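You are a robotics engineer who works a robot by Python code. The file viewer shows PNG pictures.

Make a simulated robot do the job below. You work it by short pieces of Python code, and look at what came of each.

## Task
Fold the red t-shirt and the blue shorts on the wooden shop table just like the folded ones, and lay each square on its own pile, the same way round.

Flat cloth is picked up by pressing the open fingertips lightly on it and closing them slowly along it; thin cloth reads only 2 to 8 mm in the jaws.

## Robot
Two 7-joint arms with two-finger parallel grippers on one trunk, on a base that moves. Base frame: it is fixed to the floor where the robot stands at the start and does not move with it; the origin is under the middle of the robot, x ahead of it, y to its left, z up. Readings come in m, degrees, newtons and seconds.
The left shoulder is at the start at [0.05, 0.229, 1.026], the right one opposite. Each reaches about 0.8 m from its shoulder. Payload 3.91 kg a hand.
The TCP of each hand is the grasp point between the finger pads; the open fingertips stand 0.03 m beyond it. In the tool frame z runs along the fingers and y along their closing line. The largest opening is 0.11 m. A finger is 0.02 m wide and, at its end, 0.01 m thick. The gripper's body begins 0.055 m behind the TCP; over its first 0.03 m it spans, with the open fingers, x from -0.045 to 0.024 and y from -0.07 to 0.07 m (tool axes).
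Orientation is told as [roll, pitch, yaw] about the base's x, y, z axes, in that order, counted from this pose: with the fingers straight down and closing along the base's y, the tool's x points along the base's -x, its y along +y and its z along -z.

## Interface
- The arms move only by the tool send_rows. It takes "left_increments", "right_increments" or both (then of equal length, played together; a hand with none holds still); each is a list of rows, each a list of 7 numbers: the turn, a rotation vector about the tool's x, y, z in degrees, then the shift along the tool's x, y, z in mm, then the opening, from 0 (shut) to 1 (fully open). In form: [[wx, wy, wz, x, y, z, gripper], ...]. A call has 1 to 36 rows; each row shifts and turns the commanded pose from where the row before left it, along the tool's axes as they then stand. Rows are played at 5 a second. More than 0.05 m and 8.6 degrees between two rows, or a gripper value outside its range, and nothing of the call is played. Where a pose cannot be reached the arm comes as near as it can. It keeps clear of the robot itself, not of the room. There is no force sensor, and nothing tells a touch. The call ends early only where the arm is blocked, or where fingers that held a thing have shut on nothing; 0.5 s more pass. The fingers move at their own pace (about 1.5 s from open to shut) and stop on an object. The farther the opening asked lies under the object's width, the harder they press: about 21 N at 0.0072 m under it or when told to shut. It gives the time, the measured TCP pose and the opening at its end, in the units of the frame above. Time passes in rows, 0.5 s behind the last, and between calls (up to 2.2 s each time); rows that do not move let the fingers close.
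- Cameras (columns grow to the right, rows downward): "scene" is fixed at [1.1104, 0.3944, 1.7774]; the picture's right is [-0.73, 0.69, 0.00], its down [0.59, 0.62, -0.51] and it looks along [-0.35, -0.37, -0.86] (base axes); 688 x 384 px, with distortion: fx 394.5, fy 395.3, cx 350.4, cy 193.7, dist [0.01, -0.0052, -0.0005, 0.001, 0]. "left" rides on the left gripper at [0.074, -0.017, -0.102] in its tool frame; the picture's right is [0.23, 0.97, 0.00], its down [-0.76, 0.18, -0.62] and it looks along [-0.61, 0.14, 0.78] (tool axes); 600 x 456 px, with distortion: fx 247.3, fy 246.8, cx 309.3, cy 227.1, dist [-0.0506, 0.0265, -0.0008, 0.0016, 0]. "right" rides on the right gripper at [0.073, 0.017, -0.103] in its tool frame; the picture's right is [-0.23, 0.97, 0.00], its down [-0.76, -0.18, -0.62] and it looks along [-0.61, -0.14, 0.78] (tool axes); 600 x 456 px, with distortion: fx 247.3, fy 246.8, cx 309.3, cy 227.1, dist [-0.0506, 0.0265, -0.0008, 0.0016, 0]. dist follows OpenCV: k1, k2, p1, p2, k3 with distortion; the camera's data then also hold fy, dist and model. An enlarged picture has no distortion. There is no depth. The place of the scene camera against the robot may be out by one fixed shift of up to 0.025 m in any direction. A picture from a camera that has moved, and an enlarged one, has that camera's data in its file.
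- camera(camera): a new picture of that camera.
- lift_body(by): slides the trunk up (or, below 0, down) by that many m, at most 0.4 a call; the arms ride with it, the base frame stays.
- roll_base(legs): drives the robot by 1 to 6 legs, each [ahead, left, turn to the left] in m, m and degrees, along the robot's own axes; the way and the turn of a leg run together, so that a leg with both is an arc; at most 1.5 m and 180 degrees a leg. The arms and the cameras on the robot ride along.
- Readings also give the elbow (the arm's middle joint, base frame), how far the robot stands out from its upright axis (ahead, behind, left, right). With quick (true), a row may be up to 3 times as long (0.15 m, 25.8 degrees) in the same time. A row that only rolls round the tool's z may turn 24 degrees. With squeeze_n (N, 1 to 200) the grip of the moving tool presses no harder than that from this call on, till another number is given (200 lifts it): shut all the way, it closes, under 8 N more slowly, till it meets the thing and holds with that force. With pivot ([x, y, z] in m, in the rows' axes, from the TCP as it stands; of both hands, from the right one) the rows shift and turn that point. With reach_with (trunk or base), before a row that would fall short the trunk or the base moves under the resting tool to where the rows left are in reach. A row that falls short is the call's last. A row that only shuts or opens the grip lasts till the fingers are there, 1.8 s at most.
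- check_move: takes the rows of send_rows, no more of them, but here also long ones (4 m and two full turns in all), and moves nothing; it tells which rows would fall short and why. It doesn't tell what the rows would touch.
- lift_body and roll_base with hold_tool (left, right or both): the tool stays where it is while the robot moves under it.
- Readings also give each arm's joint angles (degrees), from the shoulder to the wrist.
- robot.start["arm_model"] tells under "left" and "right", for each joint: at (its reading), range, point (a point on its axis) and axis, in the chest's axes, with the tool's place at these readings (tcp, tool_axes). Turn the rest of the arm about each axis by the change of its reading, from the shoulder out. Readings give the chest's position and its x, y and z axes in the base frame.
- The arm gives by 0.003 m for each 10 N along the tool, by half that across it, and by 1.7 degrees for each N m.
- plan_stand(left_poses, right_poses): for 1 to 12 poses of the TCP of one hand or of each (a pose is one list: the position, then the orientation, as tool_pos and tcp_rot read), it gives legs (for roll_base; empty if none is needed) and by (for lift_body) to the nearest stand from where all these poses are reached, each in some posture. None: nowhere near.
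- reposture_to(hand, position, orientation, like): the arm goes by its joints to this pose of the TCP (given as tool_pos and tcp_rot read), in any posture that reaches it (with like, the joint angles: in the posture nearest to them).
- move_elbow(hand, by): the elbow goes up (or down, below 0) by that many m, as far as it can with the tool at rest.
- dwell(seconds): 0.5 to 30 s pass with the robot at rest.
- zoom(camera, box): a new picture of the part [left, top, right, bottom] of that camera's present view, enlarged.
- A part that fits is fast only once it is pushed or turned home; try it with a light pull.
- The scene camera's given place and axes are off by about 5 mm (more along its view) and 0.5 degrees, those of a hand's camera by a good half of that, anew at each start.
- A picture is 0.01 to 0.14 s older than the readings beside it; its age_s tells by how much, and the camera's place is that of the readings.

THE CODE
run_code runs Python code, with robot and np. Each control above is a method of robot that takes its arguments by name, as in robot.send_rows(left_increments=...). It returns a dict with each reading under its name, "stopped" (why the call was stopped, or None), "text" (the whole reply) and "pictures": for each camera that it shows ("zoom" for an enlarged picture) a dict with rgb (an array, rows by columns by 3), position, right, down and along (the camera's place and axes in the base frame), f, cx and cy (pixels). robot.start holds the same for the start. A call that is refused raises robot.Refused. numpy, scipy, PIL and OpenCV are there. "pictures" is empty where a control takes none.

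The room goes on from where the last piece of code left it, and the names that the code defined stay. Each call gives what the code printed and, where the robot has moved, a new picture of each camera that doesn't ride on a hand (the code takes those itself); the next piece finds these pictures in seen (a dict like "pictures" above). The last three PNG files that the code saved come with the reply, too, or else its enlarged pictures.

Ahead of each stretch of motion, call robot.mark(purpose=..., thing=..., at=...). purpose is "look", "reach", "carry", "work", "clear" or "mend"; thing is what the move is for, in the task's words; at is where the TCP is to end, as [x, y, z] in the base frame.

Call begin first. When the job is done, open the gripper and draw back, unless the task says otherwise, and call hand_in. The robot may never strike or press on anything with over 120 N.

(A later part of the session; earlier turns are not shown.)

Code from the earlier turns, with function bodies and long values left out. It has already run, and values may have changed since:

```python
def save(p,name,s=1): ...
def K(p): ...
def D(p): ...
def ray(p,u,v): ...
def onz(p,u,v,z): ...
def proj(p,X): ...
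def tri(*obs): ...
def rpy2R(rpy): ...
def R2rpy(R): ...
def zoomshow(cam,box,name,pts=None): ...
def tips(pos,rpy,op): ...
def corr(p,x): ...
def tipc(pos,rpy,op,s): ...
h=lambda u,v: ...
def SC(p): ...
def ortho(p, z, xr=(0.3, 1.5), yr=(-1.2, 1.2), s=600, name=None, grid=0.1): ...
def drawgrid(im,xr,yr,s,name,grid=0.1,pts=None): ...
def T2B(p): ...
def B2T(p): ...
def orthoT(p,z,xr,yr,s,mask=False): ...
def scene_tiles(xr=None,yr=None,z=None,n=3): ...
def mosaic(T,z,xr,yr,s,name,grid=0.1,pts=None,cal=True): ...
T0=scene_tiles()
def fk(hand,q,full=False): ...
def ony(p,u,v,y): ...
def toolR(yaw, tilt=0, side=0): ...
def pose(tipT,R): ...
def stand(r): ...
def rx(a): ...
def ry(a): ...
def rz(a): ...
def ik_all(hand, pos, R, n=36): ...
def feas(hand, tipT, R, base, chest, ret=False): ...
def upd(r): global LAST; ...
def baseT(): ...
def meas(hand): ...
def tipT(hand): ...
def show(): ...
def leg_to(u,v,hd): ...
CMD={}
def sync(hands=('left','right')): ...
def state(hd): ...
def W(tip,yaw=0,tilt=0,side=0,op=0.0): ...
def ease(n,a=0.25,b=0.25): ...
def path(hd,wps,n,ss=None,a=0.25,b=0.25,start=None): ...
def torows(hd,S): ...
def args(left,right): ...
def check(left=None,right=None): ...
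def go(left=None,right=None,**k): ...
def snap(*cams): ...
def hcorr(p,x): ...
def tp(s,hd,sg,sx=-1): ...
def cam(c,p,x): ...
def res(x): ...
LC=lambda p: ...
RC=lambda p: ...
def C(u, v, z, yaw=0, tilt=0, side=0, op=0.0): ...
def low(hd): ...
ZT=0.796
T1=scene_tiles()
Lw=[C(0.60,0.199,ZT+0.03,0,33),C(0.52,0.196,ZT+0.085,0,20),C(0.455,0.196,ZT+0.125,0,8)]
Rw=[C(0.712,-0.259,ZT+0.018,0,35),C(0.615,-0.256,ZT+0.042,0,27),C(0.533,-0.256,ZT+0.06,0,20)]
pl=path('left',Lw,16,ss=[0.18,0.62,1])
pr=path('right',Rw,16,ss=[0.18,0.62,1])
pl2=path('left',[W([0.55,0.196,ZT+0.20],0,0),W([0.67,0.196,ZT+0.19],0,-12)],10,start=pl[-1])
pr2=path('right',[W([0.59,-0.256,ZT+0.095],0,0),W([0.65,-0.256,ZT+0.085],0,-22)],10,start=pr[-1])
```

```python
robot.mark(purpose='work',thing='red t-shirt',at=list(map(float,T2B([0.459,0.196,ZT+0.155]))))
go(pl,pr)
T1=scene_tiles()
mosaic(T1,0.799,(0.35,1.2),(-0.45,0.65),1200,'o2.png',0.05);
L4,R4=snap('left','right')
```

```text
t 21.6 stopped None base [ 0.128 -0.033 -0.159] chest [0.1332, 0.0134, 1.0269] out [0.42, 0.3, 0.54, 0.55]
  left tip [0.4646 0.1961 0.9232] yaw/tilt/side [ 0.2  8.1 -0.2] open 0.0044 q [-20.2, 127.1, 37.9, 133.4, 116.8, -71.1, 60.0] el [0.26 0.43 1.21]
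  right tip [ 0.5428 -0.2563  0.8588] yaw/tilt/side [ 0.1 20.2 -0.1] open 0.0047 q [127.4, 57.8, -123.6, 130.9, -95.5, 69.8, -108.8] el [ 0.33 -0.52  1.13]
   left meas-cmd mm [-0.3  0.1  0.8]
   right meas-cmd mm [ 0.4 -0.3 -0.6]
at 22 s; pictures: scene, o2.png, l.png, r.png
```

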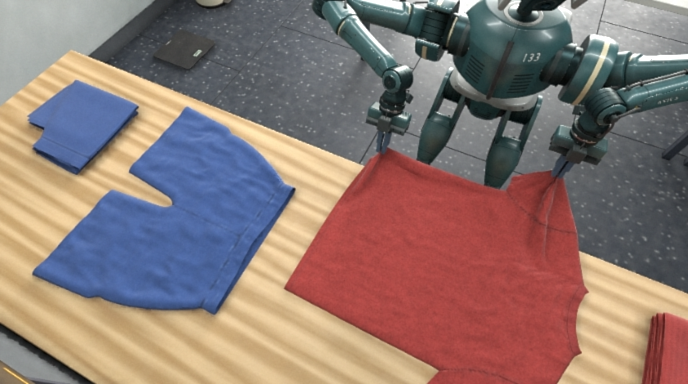

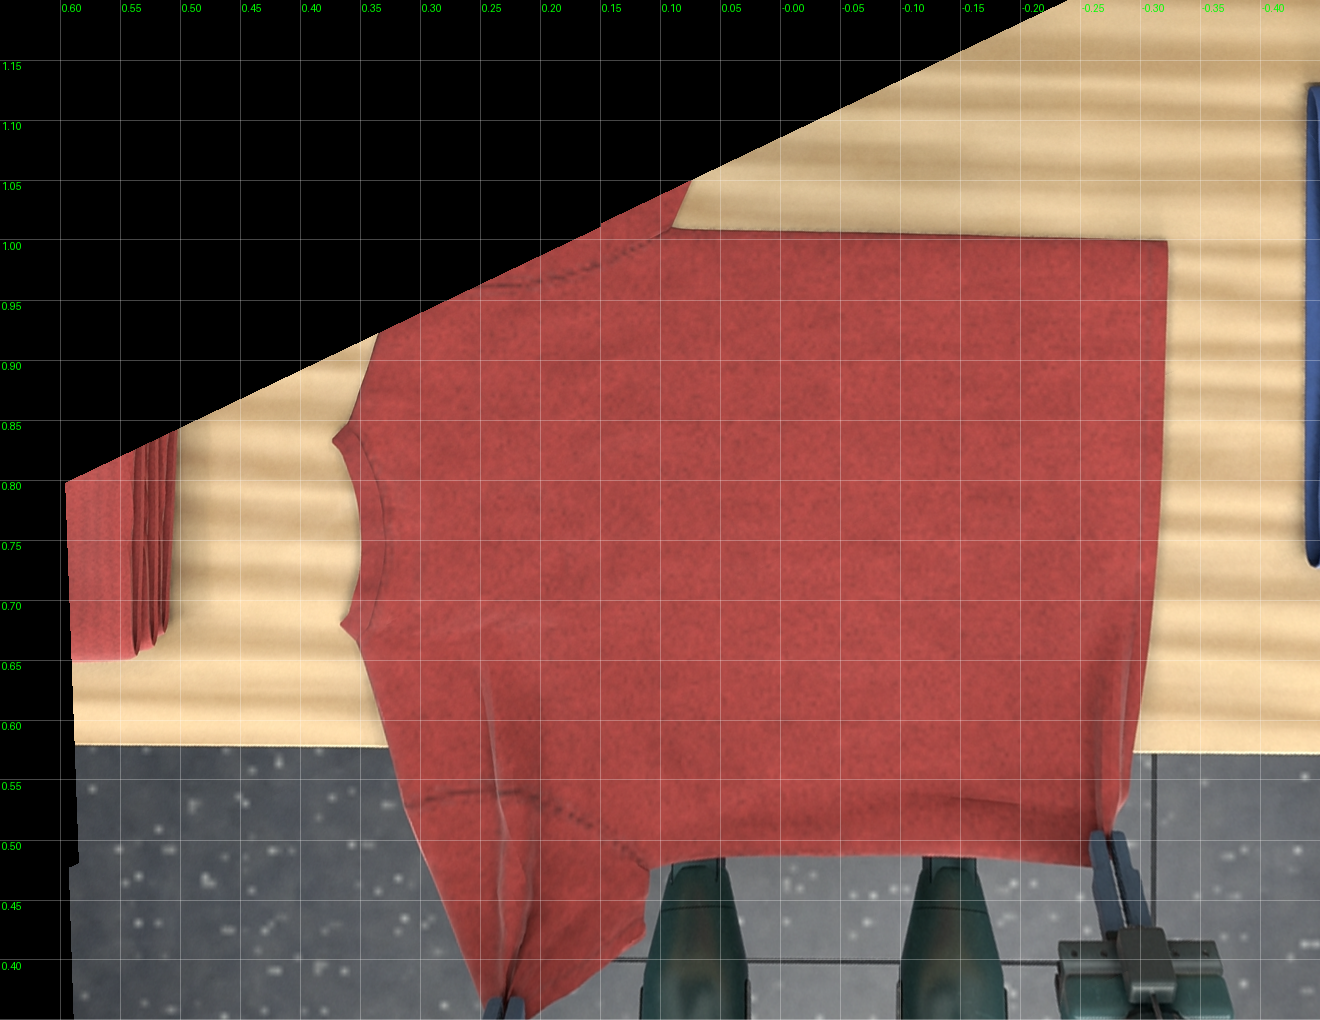

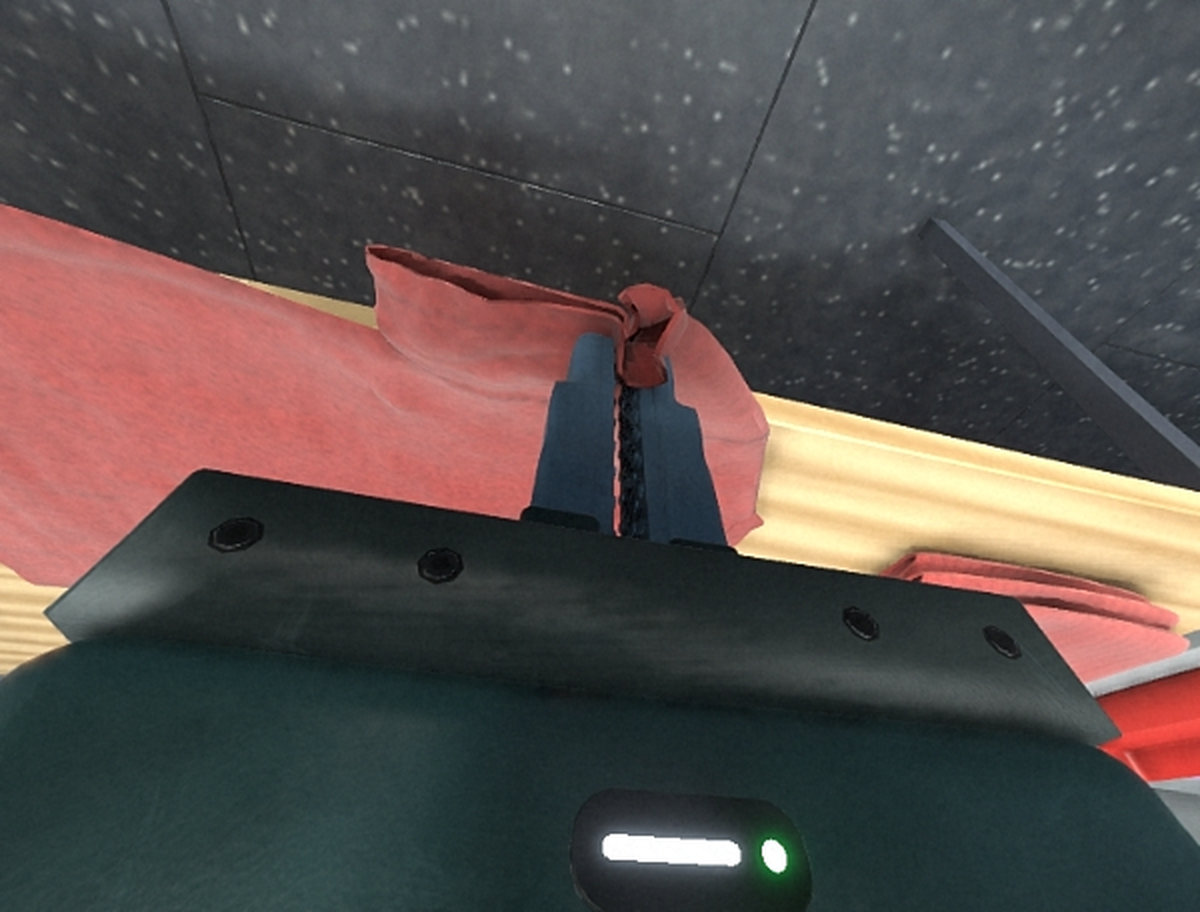

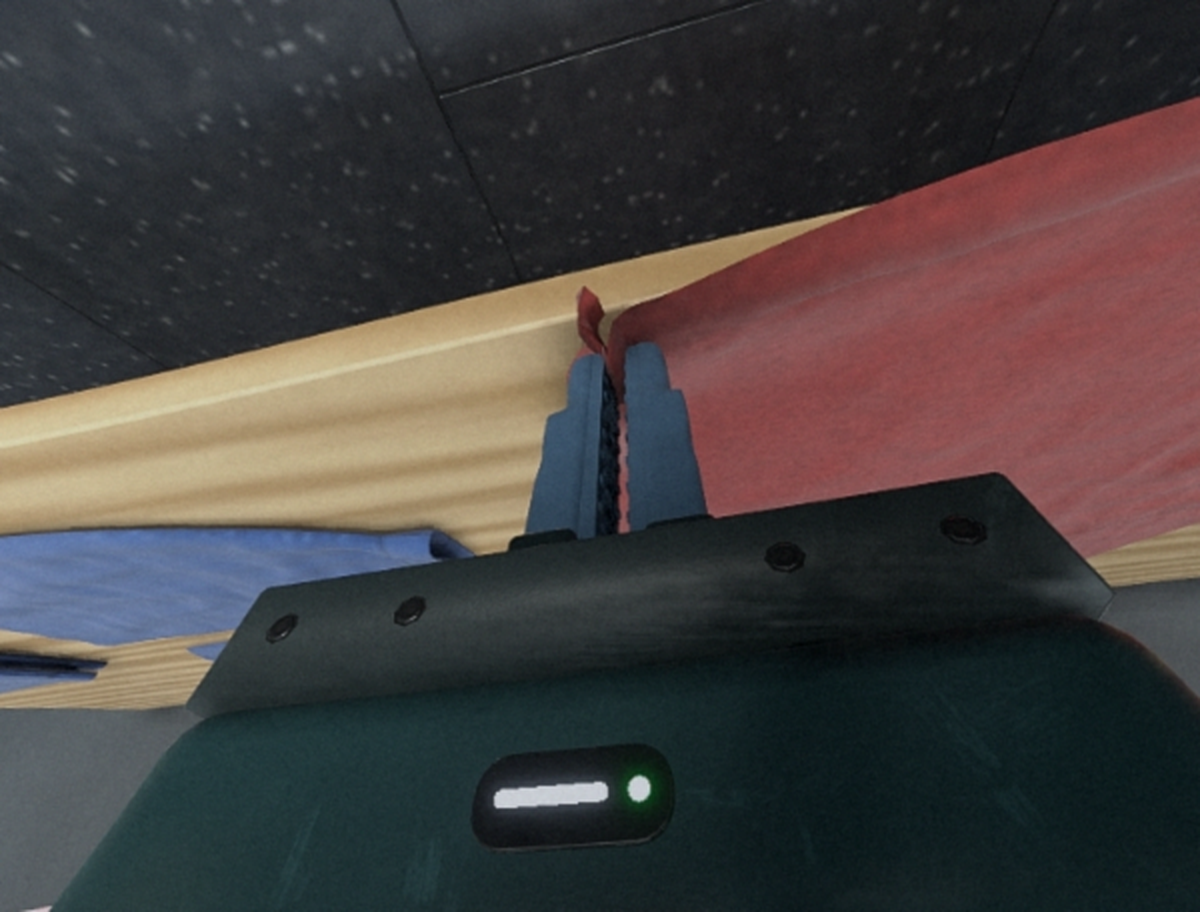

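```python
show()
def feasb(hand,w,base,chest,br):
    s=feas(hand,w[:3],toolR(*w[3:6]),base,chest,True)
    s=[x for x in s if (x[0][1]>90)==br[0] and (x[0][5]>0)==br[1]]
    if not s: return None
    b=max(s,key=lambda x:x[2]);return int(b[2])
BL=(True,False);BR=(False,True)
for name,wl,wr in[('mid',W([0.60,0.196,ZT+0.195],0,-8),W([0.635,-0.256,ZT+0.09],0,-25)),('mid2',W([0.62,0.196,ZT+0.19],0,-8),W([0.64,-0.256,ZT+0.088],0,-28)),('m3',W([0.74,0.196,ZT+0.14],0,-28),W([0.675,-0.256,ZT+0.06],0,-38)),('end',C(0.817,0.196,ZT+0.015,0,-45),C(0.70,-0.256,ZT+0.015,0,-45)),('end35',C(0.817,0.196,ZT+0.015,0,-35),C(0.70,-0.256,ZT+0.015,0,-35))]:
    print(name,[(b,feasb('left',wl,b,1.026,BL),feasb('right',wr,b,1.026,BR)) for b in[(0.128,-0.033,0),(0.40,-0.03,0),(0.43,-0.03,0),(0.43,-0.09,0),(0.43,-0.13,0)]])
```

```text
t 21.6 stopped None base [ 0.128 -0.033 -0.159] chest [0.1332, 0.0134, 1.0269] out [0.42, 0.3, 0.54, 0.55]
  left tip [0.4646 0.1961 0.9232] yaw/tilt/side [ 0.2  8.1 -0.2] open 0.0044 q [-20.2, 127.1, 37.9, 133.4, 116.8, -71.1, 60.0] el [0.26 0.43 1.21]
  right tip [ 0.5428 -0.2563  0.8588] yaw/tilt/side [ 0.1 20.2 -0.1] open 0.0047 q [127.4, 57.8, -123.6, 130.9, -95.5, 69.8, -108.8] el [ 0.33 -0.52  1.13]
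mid [((0.128, -0.033, 0), 6, 13), ((0.4, -0.03, 0), 6, 11), ((0.43, -0.03, 0), 2, 5), ((0.43, -0.09, 0), 3, 7), ((0.43, -0.13, 0), 5, 9)]
mid2 [((0.128, -0.033, 0), 3, 10), ((0.4, -0.03, 0), 8, 14), ((0.43, -0.03, 0), 4, 8), ((0.43, -0.09, 0), 5, 10), ((0.43, -0.13, 0), 7, 12)]
m3 [((0.128, -0.033, 0), None, None), ((0.4, -0.03, 0), 13, 19), ((0.43, -0.03, 0), 15, 21), ((0.43, -0.09, 0), 15, 23), ((0.43, -0.13, 0), 16, 25)]
end [((0.128, -0.033, 0), None, None), ((0.4, -0.03, 0), None, 17), ((0.43, -0.03, 0), None, 19), ((0.43, -0.09, 0), 0, 22), ((0.43, -0.13, 0), 2, 26)]
end35 [((0.128, -0.033, 0), None, None), ((0.4, -0.03, 0), None, 23), ((0.43, -0.03, 0), None, 22), ((0.43, -0.09, 0), 3, 25), ((0.43, -0.13, 0), 5, 27)]
at 22 s; pictures: none, as the robot has not moved
```

```python
mids={'a':W([0.60,0.196,ZT+0.19],0,-8),'b':W([0.62,0.196,ZT+0.17],0,-6),'c':W([0.58,0.196,ZT+0.18],0,-14),'d':W([0.64,0.196,ZT+0.18],0,0)}
wrm=W([0.635,-0.256,ZT+0.088],0,-22)
print({k:feasb('left',w,(0.128,-0.033,0),1.026,BL) for k,w in mids.items()})
for b in[(0.40,-0.1,-10),(0.40,-0.1,-18),(0.42,-0.12,-10),(0.42,-0.16,-10),(0.42,-0.16,-18),(0.40,-0.16,-18),(0.38,-0.14,-22)]:
    print(b,[feasb('left',w,b,1.026,BL) for w in mids.values()],'m3',feasb('left',W([0.74,0.196,ZT+0.14],0,-28),b,1.026,BL),'end',[feasb('left',C(0.817,0.196,ZT+0.015,0,t),b,1.026,BL) for t in(-35,-45)],
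     'R',feasb('right',wrm,b,1.026,BR),feasb('right',C(0.70,-0.256,ZT+0.015,0,-45),b,1.026,BR),
     'far',feas('left',(1.106,0.19,ZT),toolR(0,10),b,1.026),feas('right',(0.985,-0.28,ZT),toolR(0,0),b,1.026))
```

```text
{'a': 5, 'b': 3, 'c': 4, 'd': 4}
(0.4, -0.1, -10) [2, 1, 1, 2] m3 18 end [14, 8] R 20 22 far 40.0 30.0
(0.4, -0.1, -18) [0, None, None, 0] m3 18 end [22, 18] R 27 20 far 39.0 6.0
(0.42, -0.12, -10) [2, 0, 0, 1] m3 19 end [19, 11] R 17 25 far 41.0 31.0
(0.42, -0.16, -10) [6, 4, 4, 5] m3 18 end [20, 12] R 20 26 far 38.0 26.0
(0.42, -0.16, -18) [None, 3, None, 3] m3 14 end [24, 19] R 27 23 far 40.0 9.0
(0.4, -0.16, -18) [None, 5, None, 6] m3 15 end [23, 17] R 31 20 far 40.0 None
(0.38, -0.14, -22) [None, 4, None, 5] m3 14 end [23, 18] R 32 15 far 38.0 None
at 22 s; pictures: none, as the robot has not moved
```

```python
b1=(0.375,-0.15,-10)
wlm=W([0.595,0.196,ZT+0.19],0,-8);wrm=W([0.635,-0.256,ZT+0.088],0,-22)
print(feasb('left',wlm,b1,1.026,BL),feasb('right',wrm,b1,1.026,BR),[feasb('left',C(0.817,0.196,ZT+0.015,0,t),b1,1.026,BL) for t in(-30,-40)],feasb('right',C(0.70,-0.256,ZT+0.015,0,-45),b1,1.026,BR))
pl=path('left',[W([0.52,0.196,ZT+0.168],0,2),wlm],8);pr=path('right',[W([0.585,-0.256,ZT+0.084],0,0),wrm],8)
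c=check(pl,pr)
if 'every row' in c['text']:
    robot.mark(purpose='work',thing='red t-shirt',at=list(map(float,T2B([0.83,0.196,ZT+0.045]))))
    go(pl,pr)
    L4,R4=snap('left','right')
```

```text
9 29 [18, 9] 21
left_increments 8 max deg 3.1 mm 25.3
right_increments 8 max deg 6.7 mm 18.7
every row is in reach
t 24.1 stopped None base [ 0.128 -0.033 -0.159] chest [0.1332, 0.0133, 1.0253] out [0.64, 0.3, 0.47, 0.43]
  left tip [0.5952 0.1949 0.9867] yaw/tilt/side [ 0.  -7.9 -0.2] open 0.0044 q [-46.5, 143.9, 56.1, 84.0, 129.0, -95.6, 37.6] el [0.38 0.36 1.2 ]
  right tip [ 0.6351 -0.2558  0.8837] yaw/tilt/side [  0.2 -21.9   0.1] open 0.0047 q [110.3, 27.1, -117.6, 62.8, -54.7, 102.2, -149.9] el [ 0.45 -0.39  1.12]
   left meas-cmd mm [ 0.1 -1.   0.7]
   right meas-cmd mm [ 0.1  0.2 -0.3]
at 25 s; pictures: scene, l.png, r.png
```

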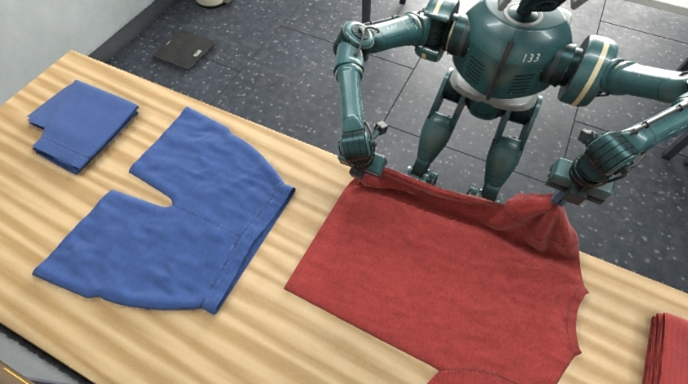

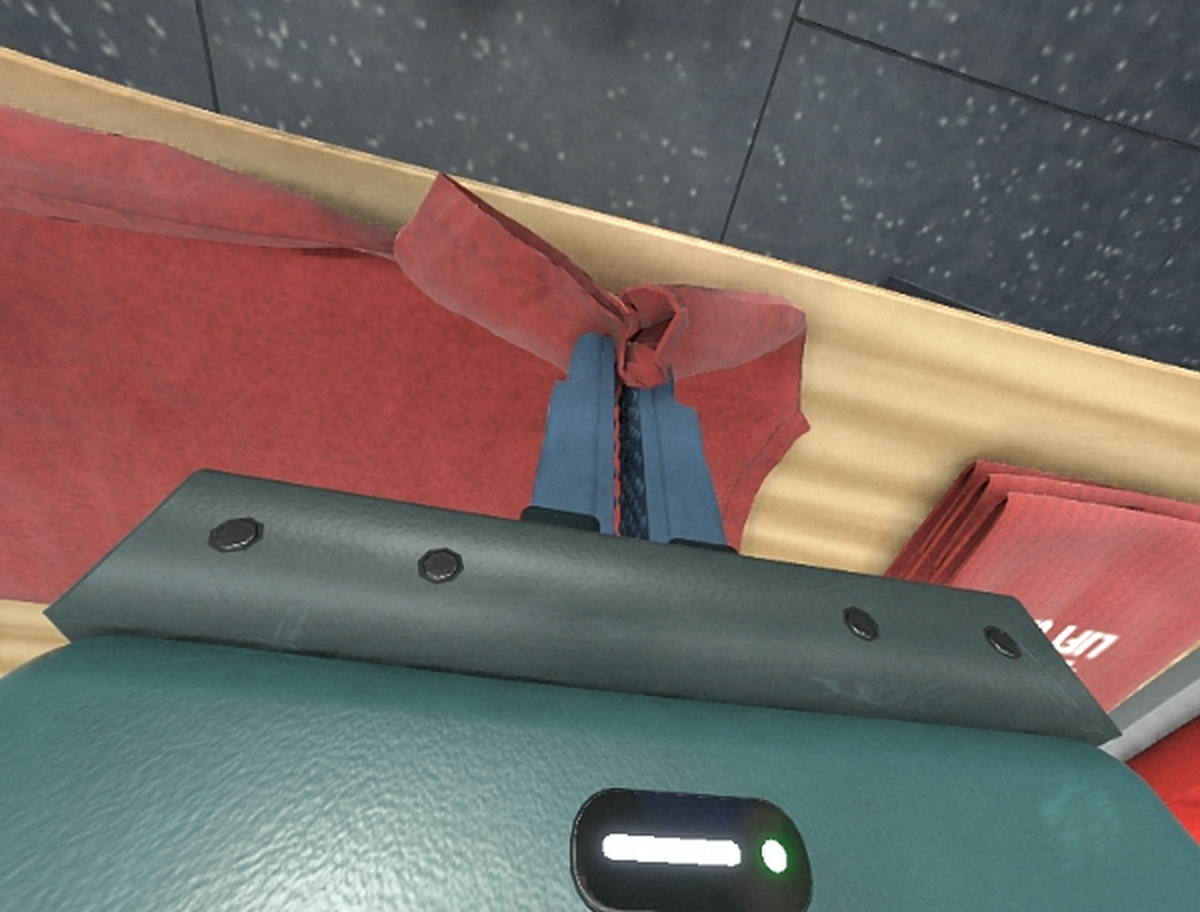

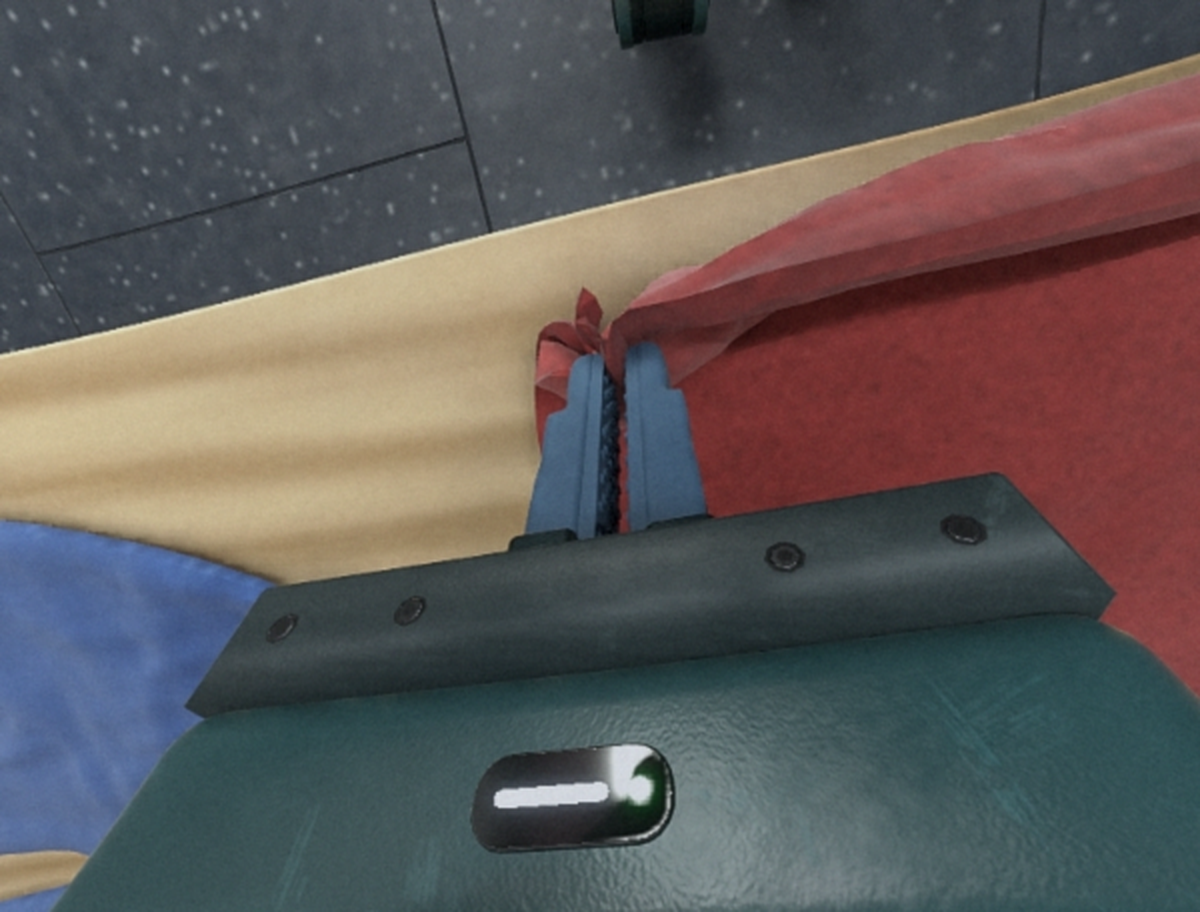

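```python
lg=leg_to(*b1);print(lg)
r=upd(robot.roll_base(legs=[lg],hold_tool='both'));show()
for hd in CMD: print(np.round(B2T(meas(hd)[0]-CMD[hd][0])*1000,1))
if r['stopped']: print(r['text'])
sync()
pl=path('left',[W([0.70,0.196,ZT+0.165],0,-22),W([0.775,0.196,ZT+0.10],0,-34),C(0.812,0.196,ZT+0.035,0,-42)],12)
pr=path('right',[W([0.662,-0.258,ZT+0.078],0,-32),W([0.685,-0.26,ZT+0.055],0,-42),C(0.70,-0.26,ZT+0.028,0,-48)],12)
c=check(pl,pr)
```

```text
[0.2568, -0.0952, -9.84]
t 31.3 stopped None base [ 0.286 -0.104 -6.359] chest [0.3055, 0.0034, 1.0268] out [0.5, 0.3, 0.59, 0.43]
  left tip [0.5952 0.1955 0.9863] yaw/tilt/side [ 0.  -8.1 -0. ] open 0.0044 q [-18.9, 104.4, 49.9, 123.0, 125.9, -111.4, 54.5] el [0.44 0.41 1.11]
  right tip [ 0.6345 -0.2555  0.8834] yaw/tilt/side [  0.  -22.   -0.1] open 0.0047 q [117.5, 28.9, -113.6, 101.5, -49.3, 88.8, -123.8] el [ 0.55 -0.5   1.15]
[ 0.2 -0.5  0.3]
[-0.5  0.5 -0.6]
left_increments 12 max deg 4.1 mm 34.9
right_increments 12 max deg 3.3 mm 12.5
left hand would fall short: row 9, 10, 11, 12 (row 9: joint 1, 2 at its end (1 is at the shoulder); short by 0.009 m and 1.0 degrees; another posture of the arm reaches the last pose; with reach_with the robot looks for a place from which the rows are in reach)
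at 31 s; pictures: scene
```

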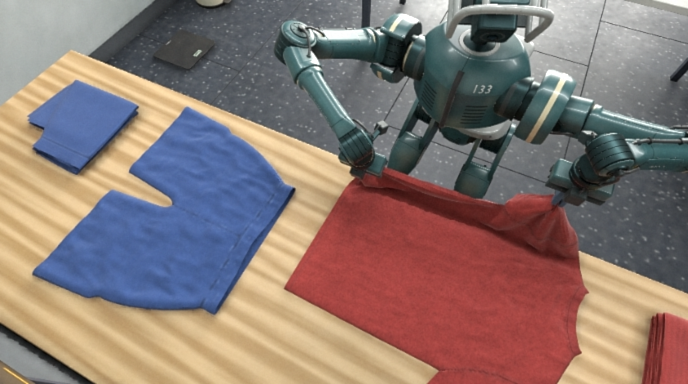

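```python
print(r['text'][:400])
pl=path('left',[W([0.665,0.196,ZT+0.18],0,-15),W([0.725,0.196,ZT+0.15],0,-22)],7)
pr=path('right',[W([0.655,-0.258,ZT+0.081],0,-30),W([0.675,-0.259,ZT+0.066],0,-38)],7)
c=check(pl,pr)
for b in[(0.42,-0.12,-10),(0.425,-0.10,-10),(0.42,-0.08,-12)]:
    print(b,feasb('left',pl[-1],b,1.026,BL),feasb('right',pr[-1],b,1.026,BR),feasb('left',C(0.817,0.196,ZT+0.015,0,-45),b,1.026,BL),feasb('right',C(0.70,-0.256,ZT+0.015,0,-48),b,1.026,BR))
if 'every row' in c['text']:
    go(pl,pr)
    L4,R4=snap('left','right')
```

```text
time: 31.3
left_tool_pos: [0.4953, 0.3901, 1.016]
left_tcp_rot: [0.0, 8.1, 20.2]
left_opening: 0.0044
left_joint angles: [-18.9, 104.4, 49.9, 123.0, 125.9, -111.4, 54.5]
left_elbow: [0.2691, 0.5361, 1.1091]
right_tool_pos: [0.6942, -0.0173, 0.9112]
right_tcp_rot: [-0.1, 22.0, 20.2]
right_opening: 0.0047
right_joint angles: [117.5, 28.9, -113.6, 101.5, -49.3, 88.8, -123.8]
right_elbow: [0.6852, -0.
left_increments 7 max deg 2.4 mm 25.6
right_increments 7 max deg 2.8 mm 10.0
every row is in reach
(0.42, -0.12, -10) 18 26 11 23
(0.425, -0.1, -10) 18 24 10 23
(0.42, -0.08, -12) 19 22 10 20
t 33.5 stopped None base [ 0.286 -0.104 -6.359] chest [0.3052, 0.0036, 1.0267] out [0.59, 0.3, 0.54, 0.39]
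  left tip [0.725  0.1957 0.9456] yaw/tilt/side [  0.1 -21.7  -0. ] open 0.0044 q [-44.7, 128.2, 46.3, 88.0, 127.9, -104.7, 32.5] el [0.54 0.34 1.16]
  right tip [ 0.6742 -0.2589  0.8621] yaw/tilt/side [ -0.2 -38.   -0.2] open 0.0047 q [106.4, 19.4, -114.7, 76.6, -43.5, 103.2, -135.1] el [ 0.59 -0.45  1.1 ]
   left meas-cmd mm [-0.1 -0.3 -0.3]
   right meas-cmd mm [-0.8  0.1  0.1]
at 34 s; pictures: scene, l.png, r.png
```

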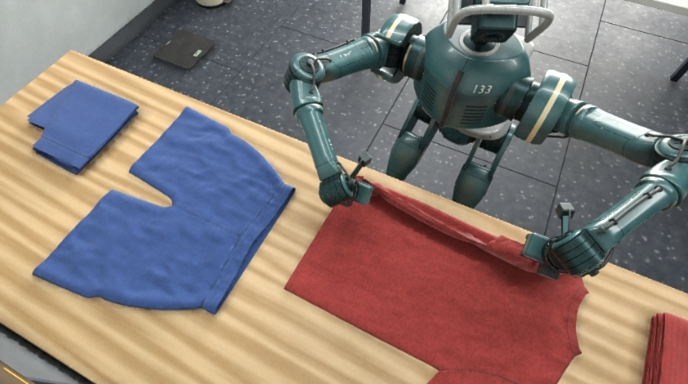

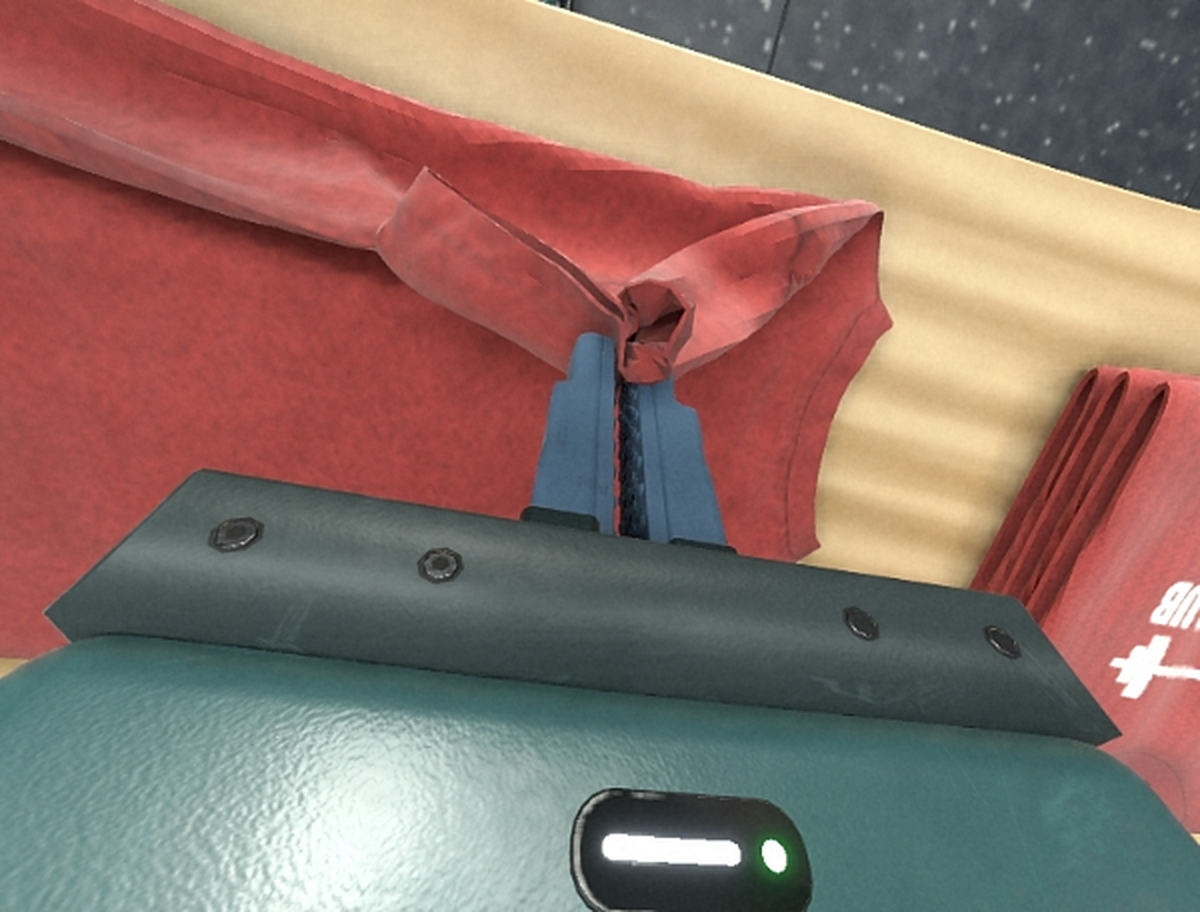

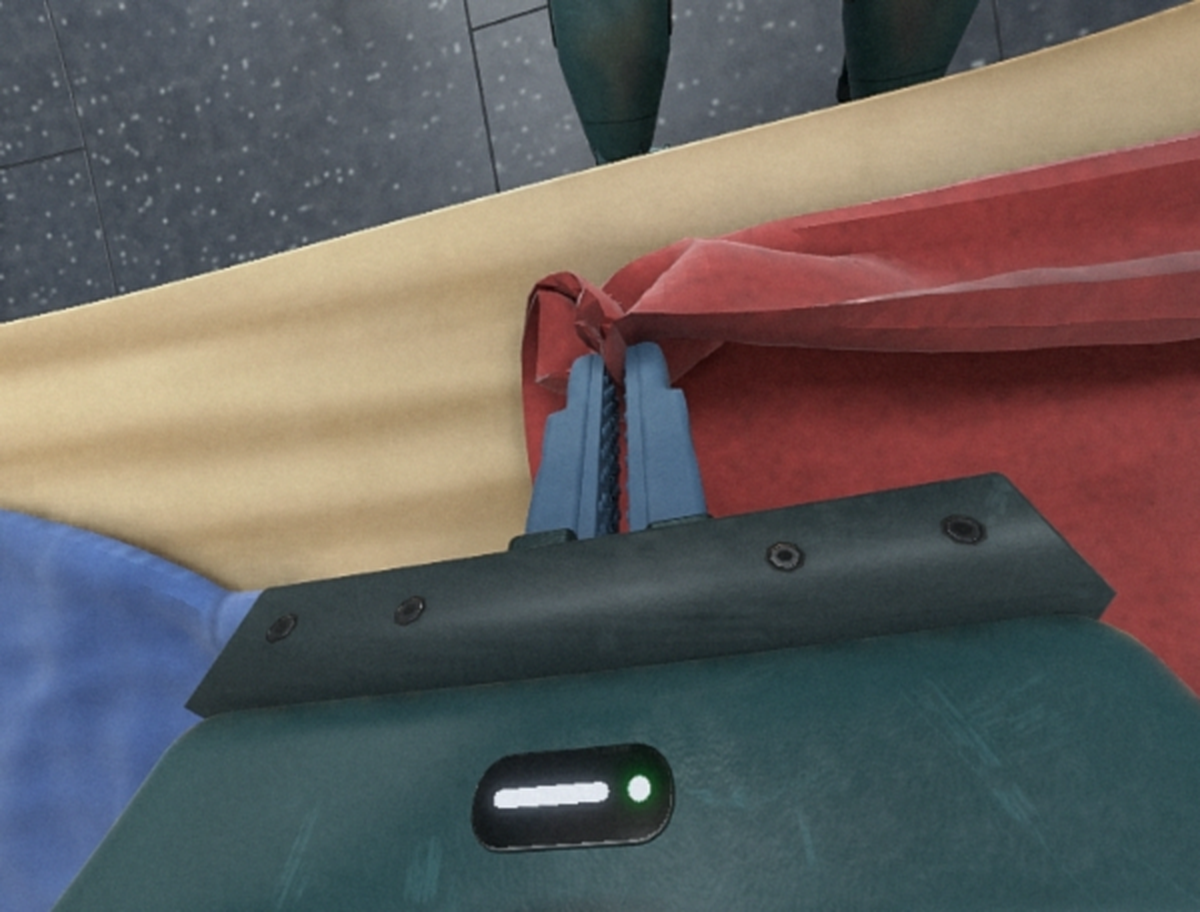

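```python
lg=leg_to(0.42,-0.115,-10);print(lg)
r=upd(robot.roll_base(legs=[lg],hold_tool='both'));show()
print(r['text'][-500:])
sync()
pl=path('left',[W([0.775,0.196,ZT+0.10],0,-34),C(0.812,0.196,ZT+0.035,0,-45)],8)
pr=path('right',[W([0.688,-0.26,ZT+0.05],0,-45),C(0.70,-0.26,ZT+0.028,0,-50)],8)
c=check(pl,pr)
if 'every row' in c['text']:
    go(pl,pr)
    T1=scene_tiles();mosaic(T1,0.802,(0.5,1.15),(-0.45,0.65),1200,'o2.png',0.05);
    L4,R4=snap('left','right')
```

```text
[0.1346, 0.0087, -3.64]
t 37.6 stopped None base [  0.425  -0.111 -10.159] chest [0.4343, 0.0403, 1.0271] out [0.46, 0.3, 0.6, 0.42]
  left tip [0.7242 0.197  0.9458] yaw/tilt/side [ -0.3 -21.9  -0.1] open 0.0044 q [-10.8, 100.1, 30.4, 121.5, 126.5, -115.1, 52.2] el [0.59 0.4  1.09]
  right tip [ 0.6743 -0.2586  0.8616] yaw/tilt/side [ -0.2 -38.1   0. ] open 0.0047 q [111.7, 26.3, -113.7, 108.5, -40.9, 89.4, -120.0] el [ 0.68 -0.51  1.13]
52.2]
left_elbow: [0.419, 0.578, 1.087]
right_tool_pos: [0.7395, -0.004, 0.8852]
right_tcp_rot: [0.0, 38.1, 20.0]
right_opening: 0.0047
right_joint angles: [111.7, 26.3, -113.7, 108.5, -40.9, 89.4, -120.0]
right_elbow: [0.8101, -0.248, 1.1251]
trunk travel left (down, up): [-0.247, 0.256]
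robot x, y, heading: [0.4375, 0.0421, 10.0]
stands out: [0.46, 0.3, 0.6, 0.42]
chest position: [0.4343, 0.0403, 1.0271]
chest axes: [[0.9844, 0.1759, -0.0001], [-0.1759, 0.9844, -0.0001], [0.0001, 0.0001, 1.0]]
left_increments 8 max deg 3.7 mm 23.6
right_increments 8 max deg 2.1 mm 7.4
every row is in reach
t 39.9 stopped None base [  0.425  -0.111 -10.159] chest [0.4343, 0.0402, 1.0273] out [0.53, 0.3, 0.54, 0.39]
  left tip [0.8052 0.1956 0.838 ] yaw/tilt/side [ -0.2 -44.8  -0.1] open 0.0044 q [-53.1, 127.9, 28.1, 90.0, 135.5, -101.3, 25.9] el [0.72 0.31 1.13]
  right tip [ 0.6939 -0.2597  0.8317] yaw/tilt/side [  0.  -49.9   0.2] open 0.0047 q [102.3, 21.1, -115.9, 94.7, -38.1, 97.1, -126.7] el [ 0.7  -0.49  1.08]
   left meas-cmd mm [ 0.2 -0.4  0. ]
   right meas-cmd mm [0.3 0.2 0.1]
at 40 s; pictures: scene, o2.png, l.png, r.png
```

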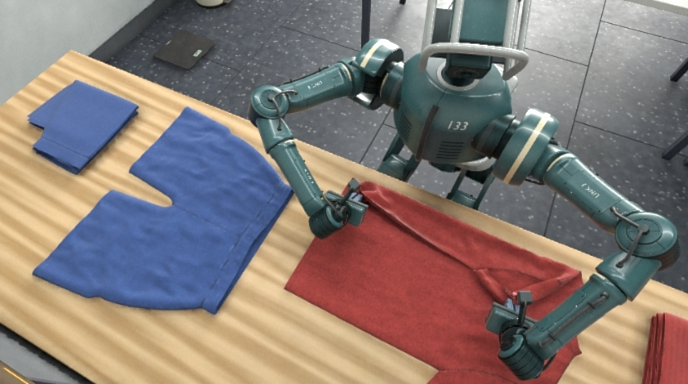

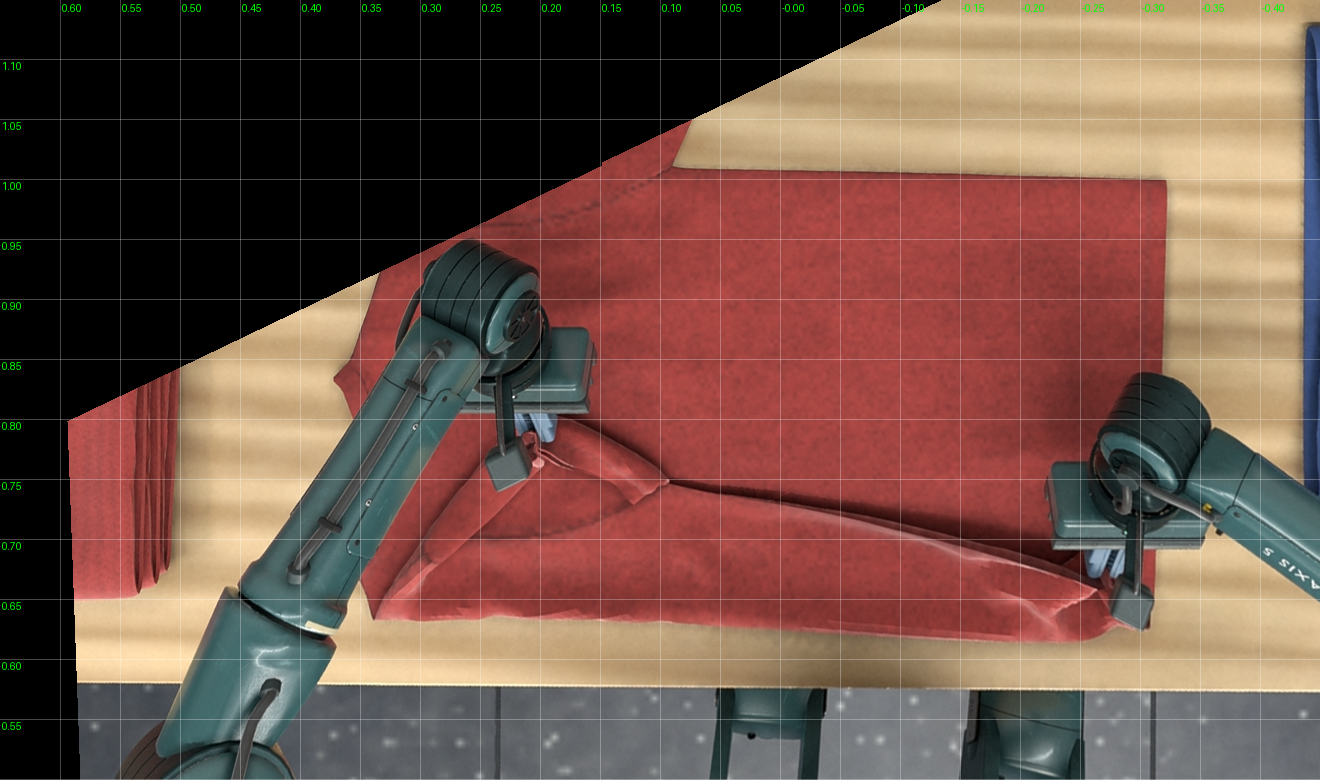

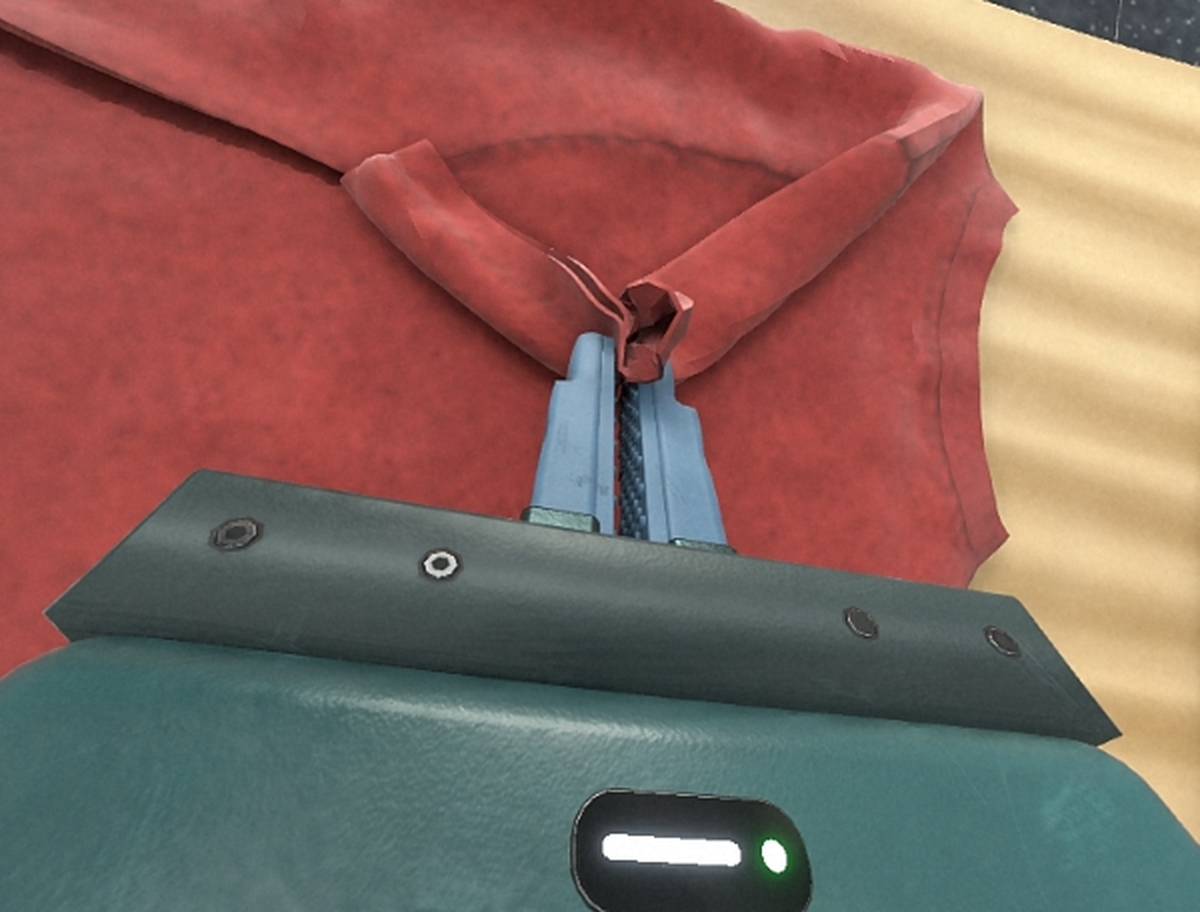

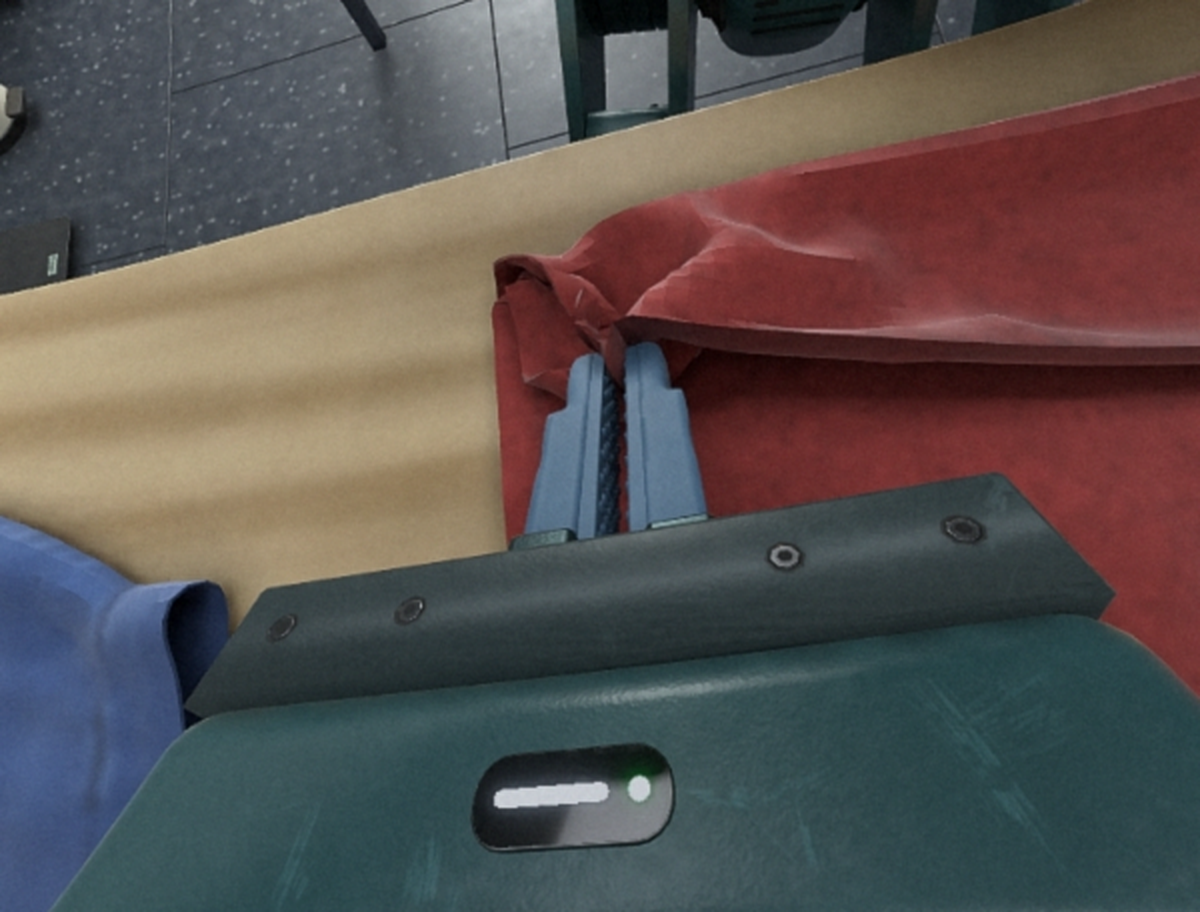

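```python
mosaic([LC(L4)],0.803,(0.55,1.0),(-0.05,0.6),1500,'o1.png',0.05,cal=False)
mosaic([RC(R4)],0.803,(0.55,1.0),(-0.5,0.15),1500,'o3.png',0.05,cal=False);
```

```text
at 40 s; pictures: o1.png, o3.png
```

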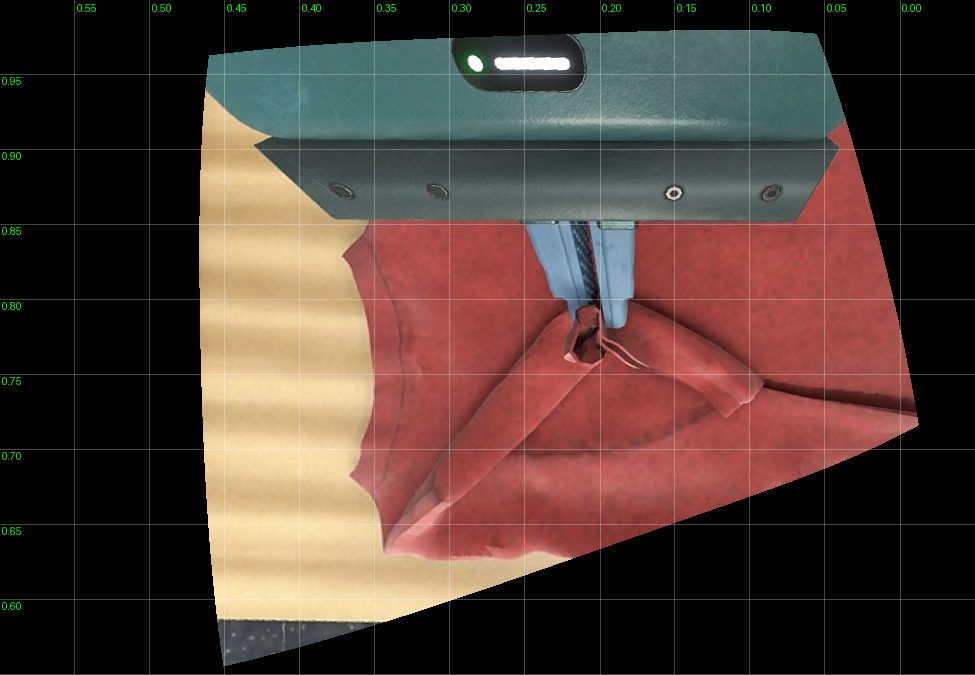

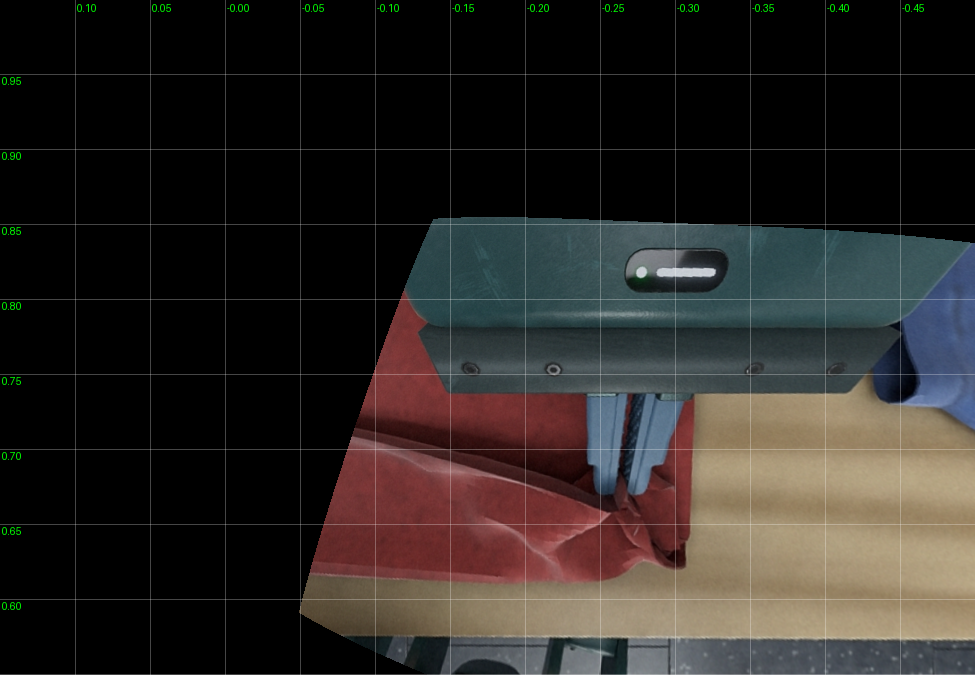

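```python
pl=path('left',[C(0.798,0.196,ZT+0.018,0,-50)],4)
pr=path('right',[C(0.708,-0.274,ZT+0.018,0,-54)],4)
pl2=path('left',[C(0.803,0.196,ZT+0.016,0,-50,0,0.06)],5,start=pl[-1],a=0,b=0)
pr2=path('right',[C(0.713,-0.278,ZT+0.016,0,-54,0,0.06)],5,start=pr[-1],a=0,b=0)
pl=np.r_[pl,pl2];pr=np.r_[pr,pr2]
c=check(pl,pr)
if 'every row' in c['text']:
    go(pl,pr)
    L4,R4=snap('left','right')
```

```text
left_increments 9 max deg 1.5 mm 6.6
right_increments 9 max deg 1.2 mm 6.3
every row is in reach
t 42.1 stopped None base [  0.425  -0.111 -10.159] chest [0.4344, 0.0402, 1.0273] out [0.54, 0.3, 0.53, 0.39]
  left tip [0.7966 0.196  0.8204] yaw/tilt/side [  0.  -49.9  -0. ] open 0.0601 q [-58.3, 129.5, 27.9, 87.7, 137.3, -102.0, 24.2] el [0.73 0.3  1.12]
  right tip [ 0.707  -0.2781  0.8202] yaw/tilt/side [ -0.4 -54.1  -0.1] open 0.0601 q [99.0, 20.8, -117.0, 88.3, -38.3, 102.1, -130.7] el [ 0.7  -0.49  1.06]
   left meas-cmd mm [-0.  -0.   0.8]
   right meas-cmd mm [-0.1 -0.2  0.1]
at 42 s; pictures: scene, l.png, r.png
```

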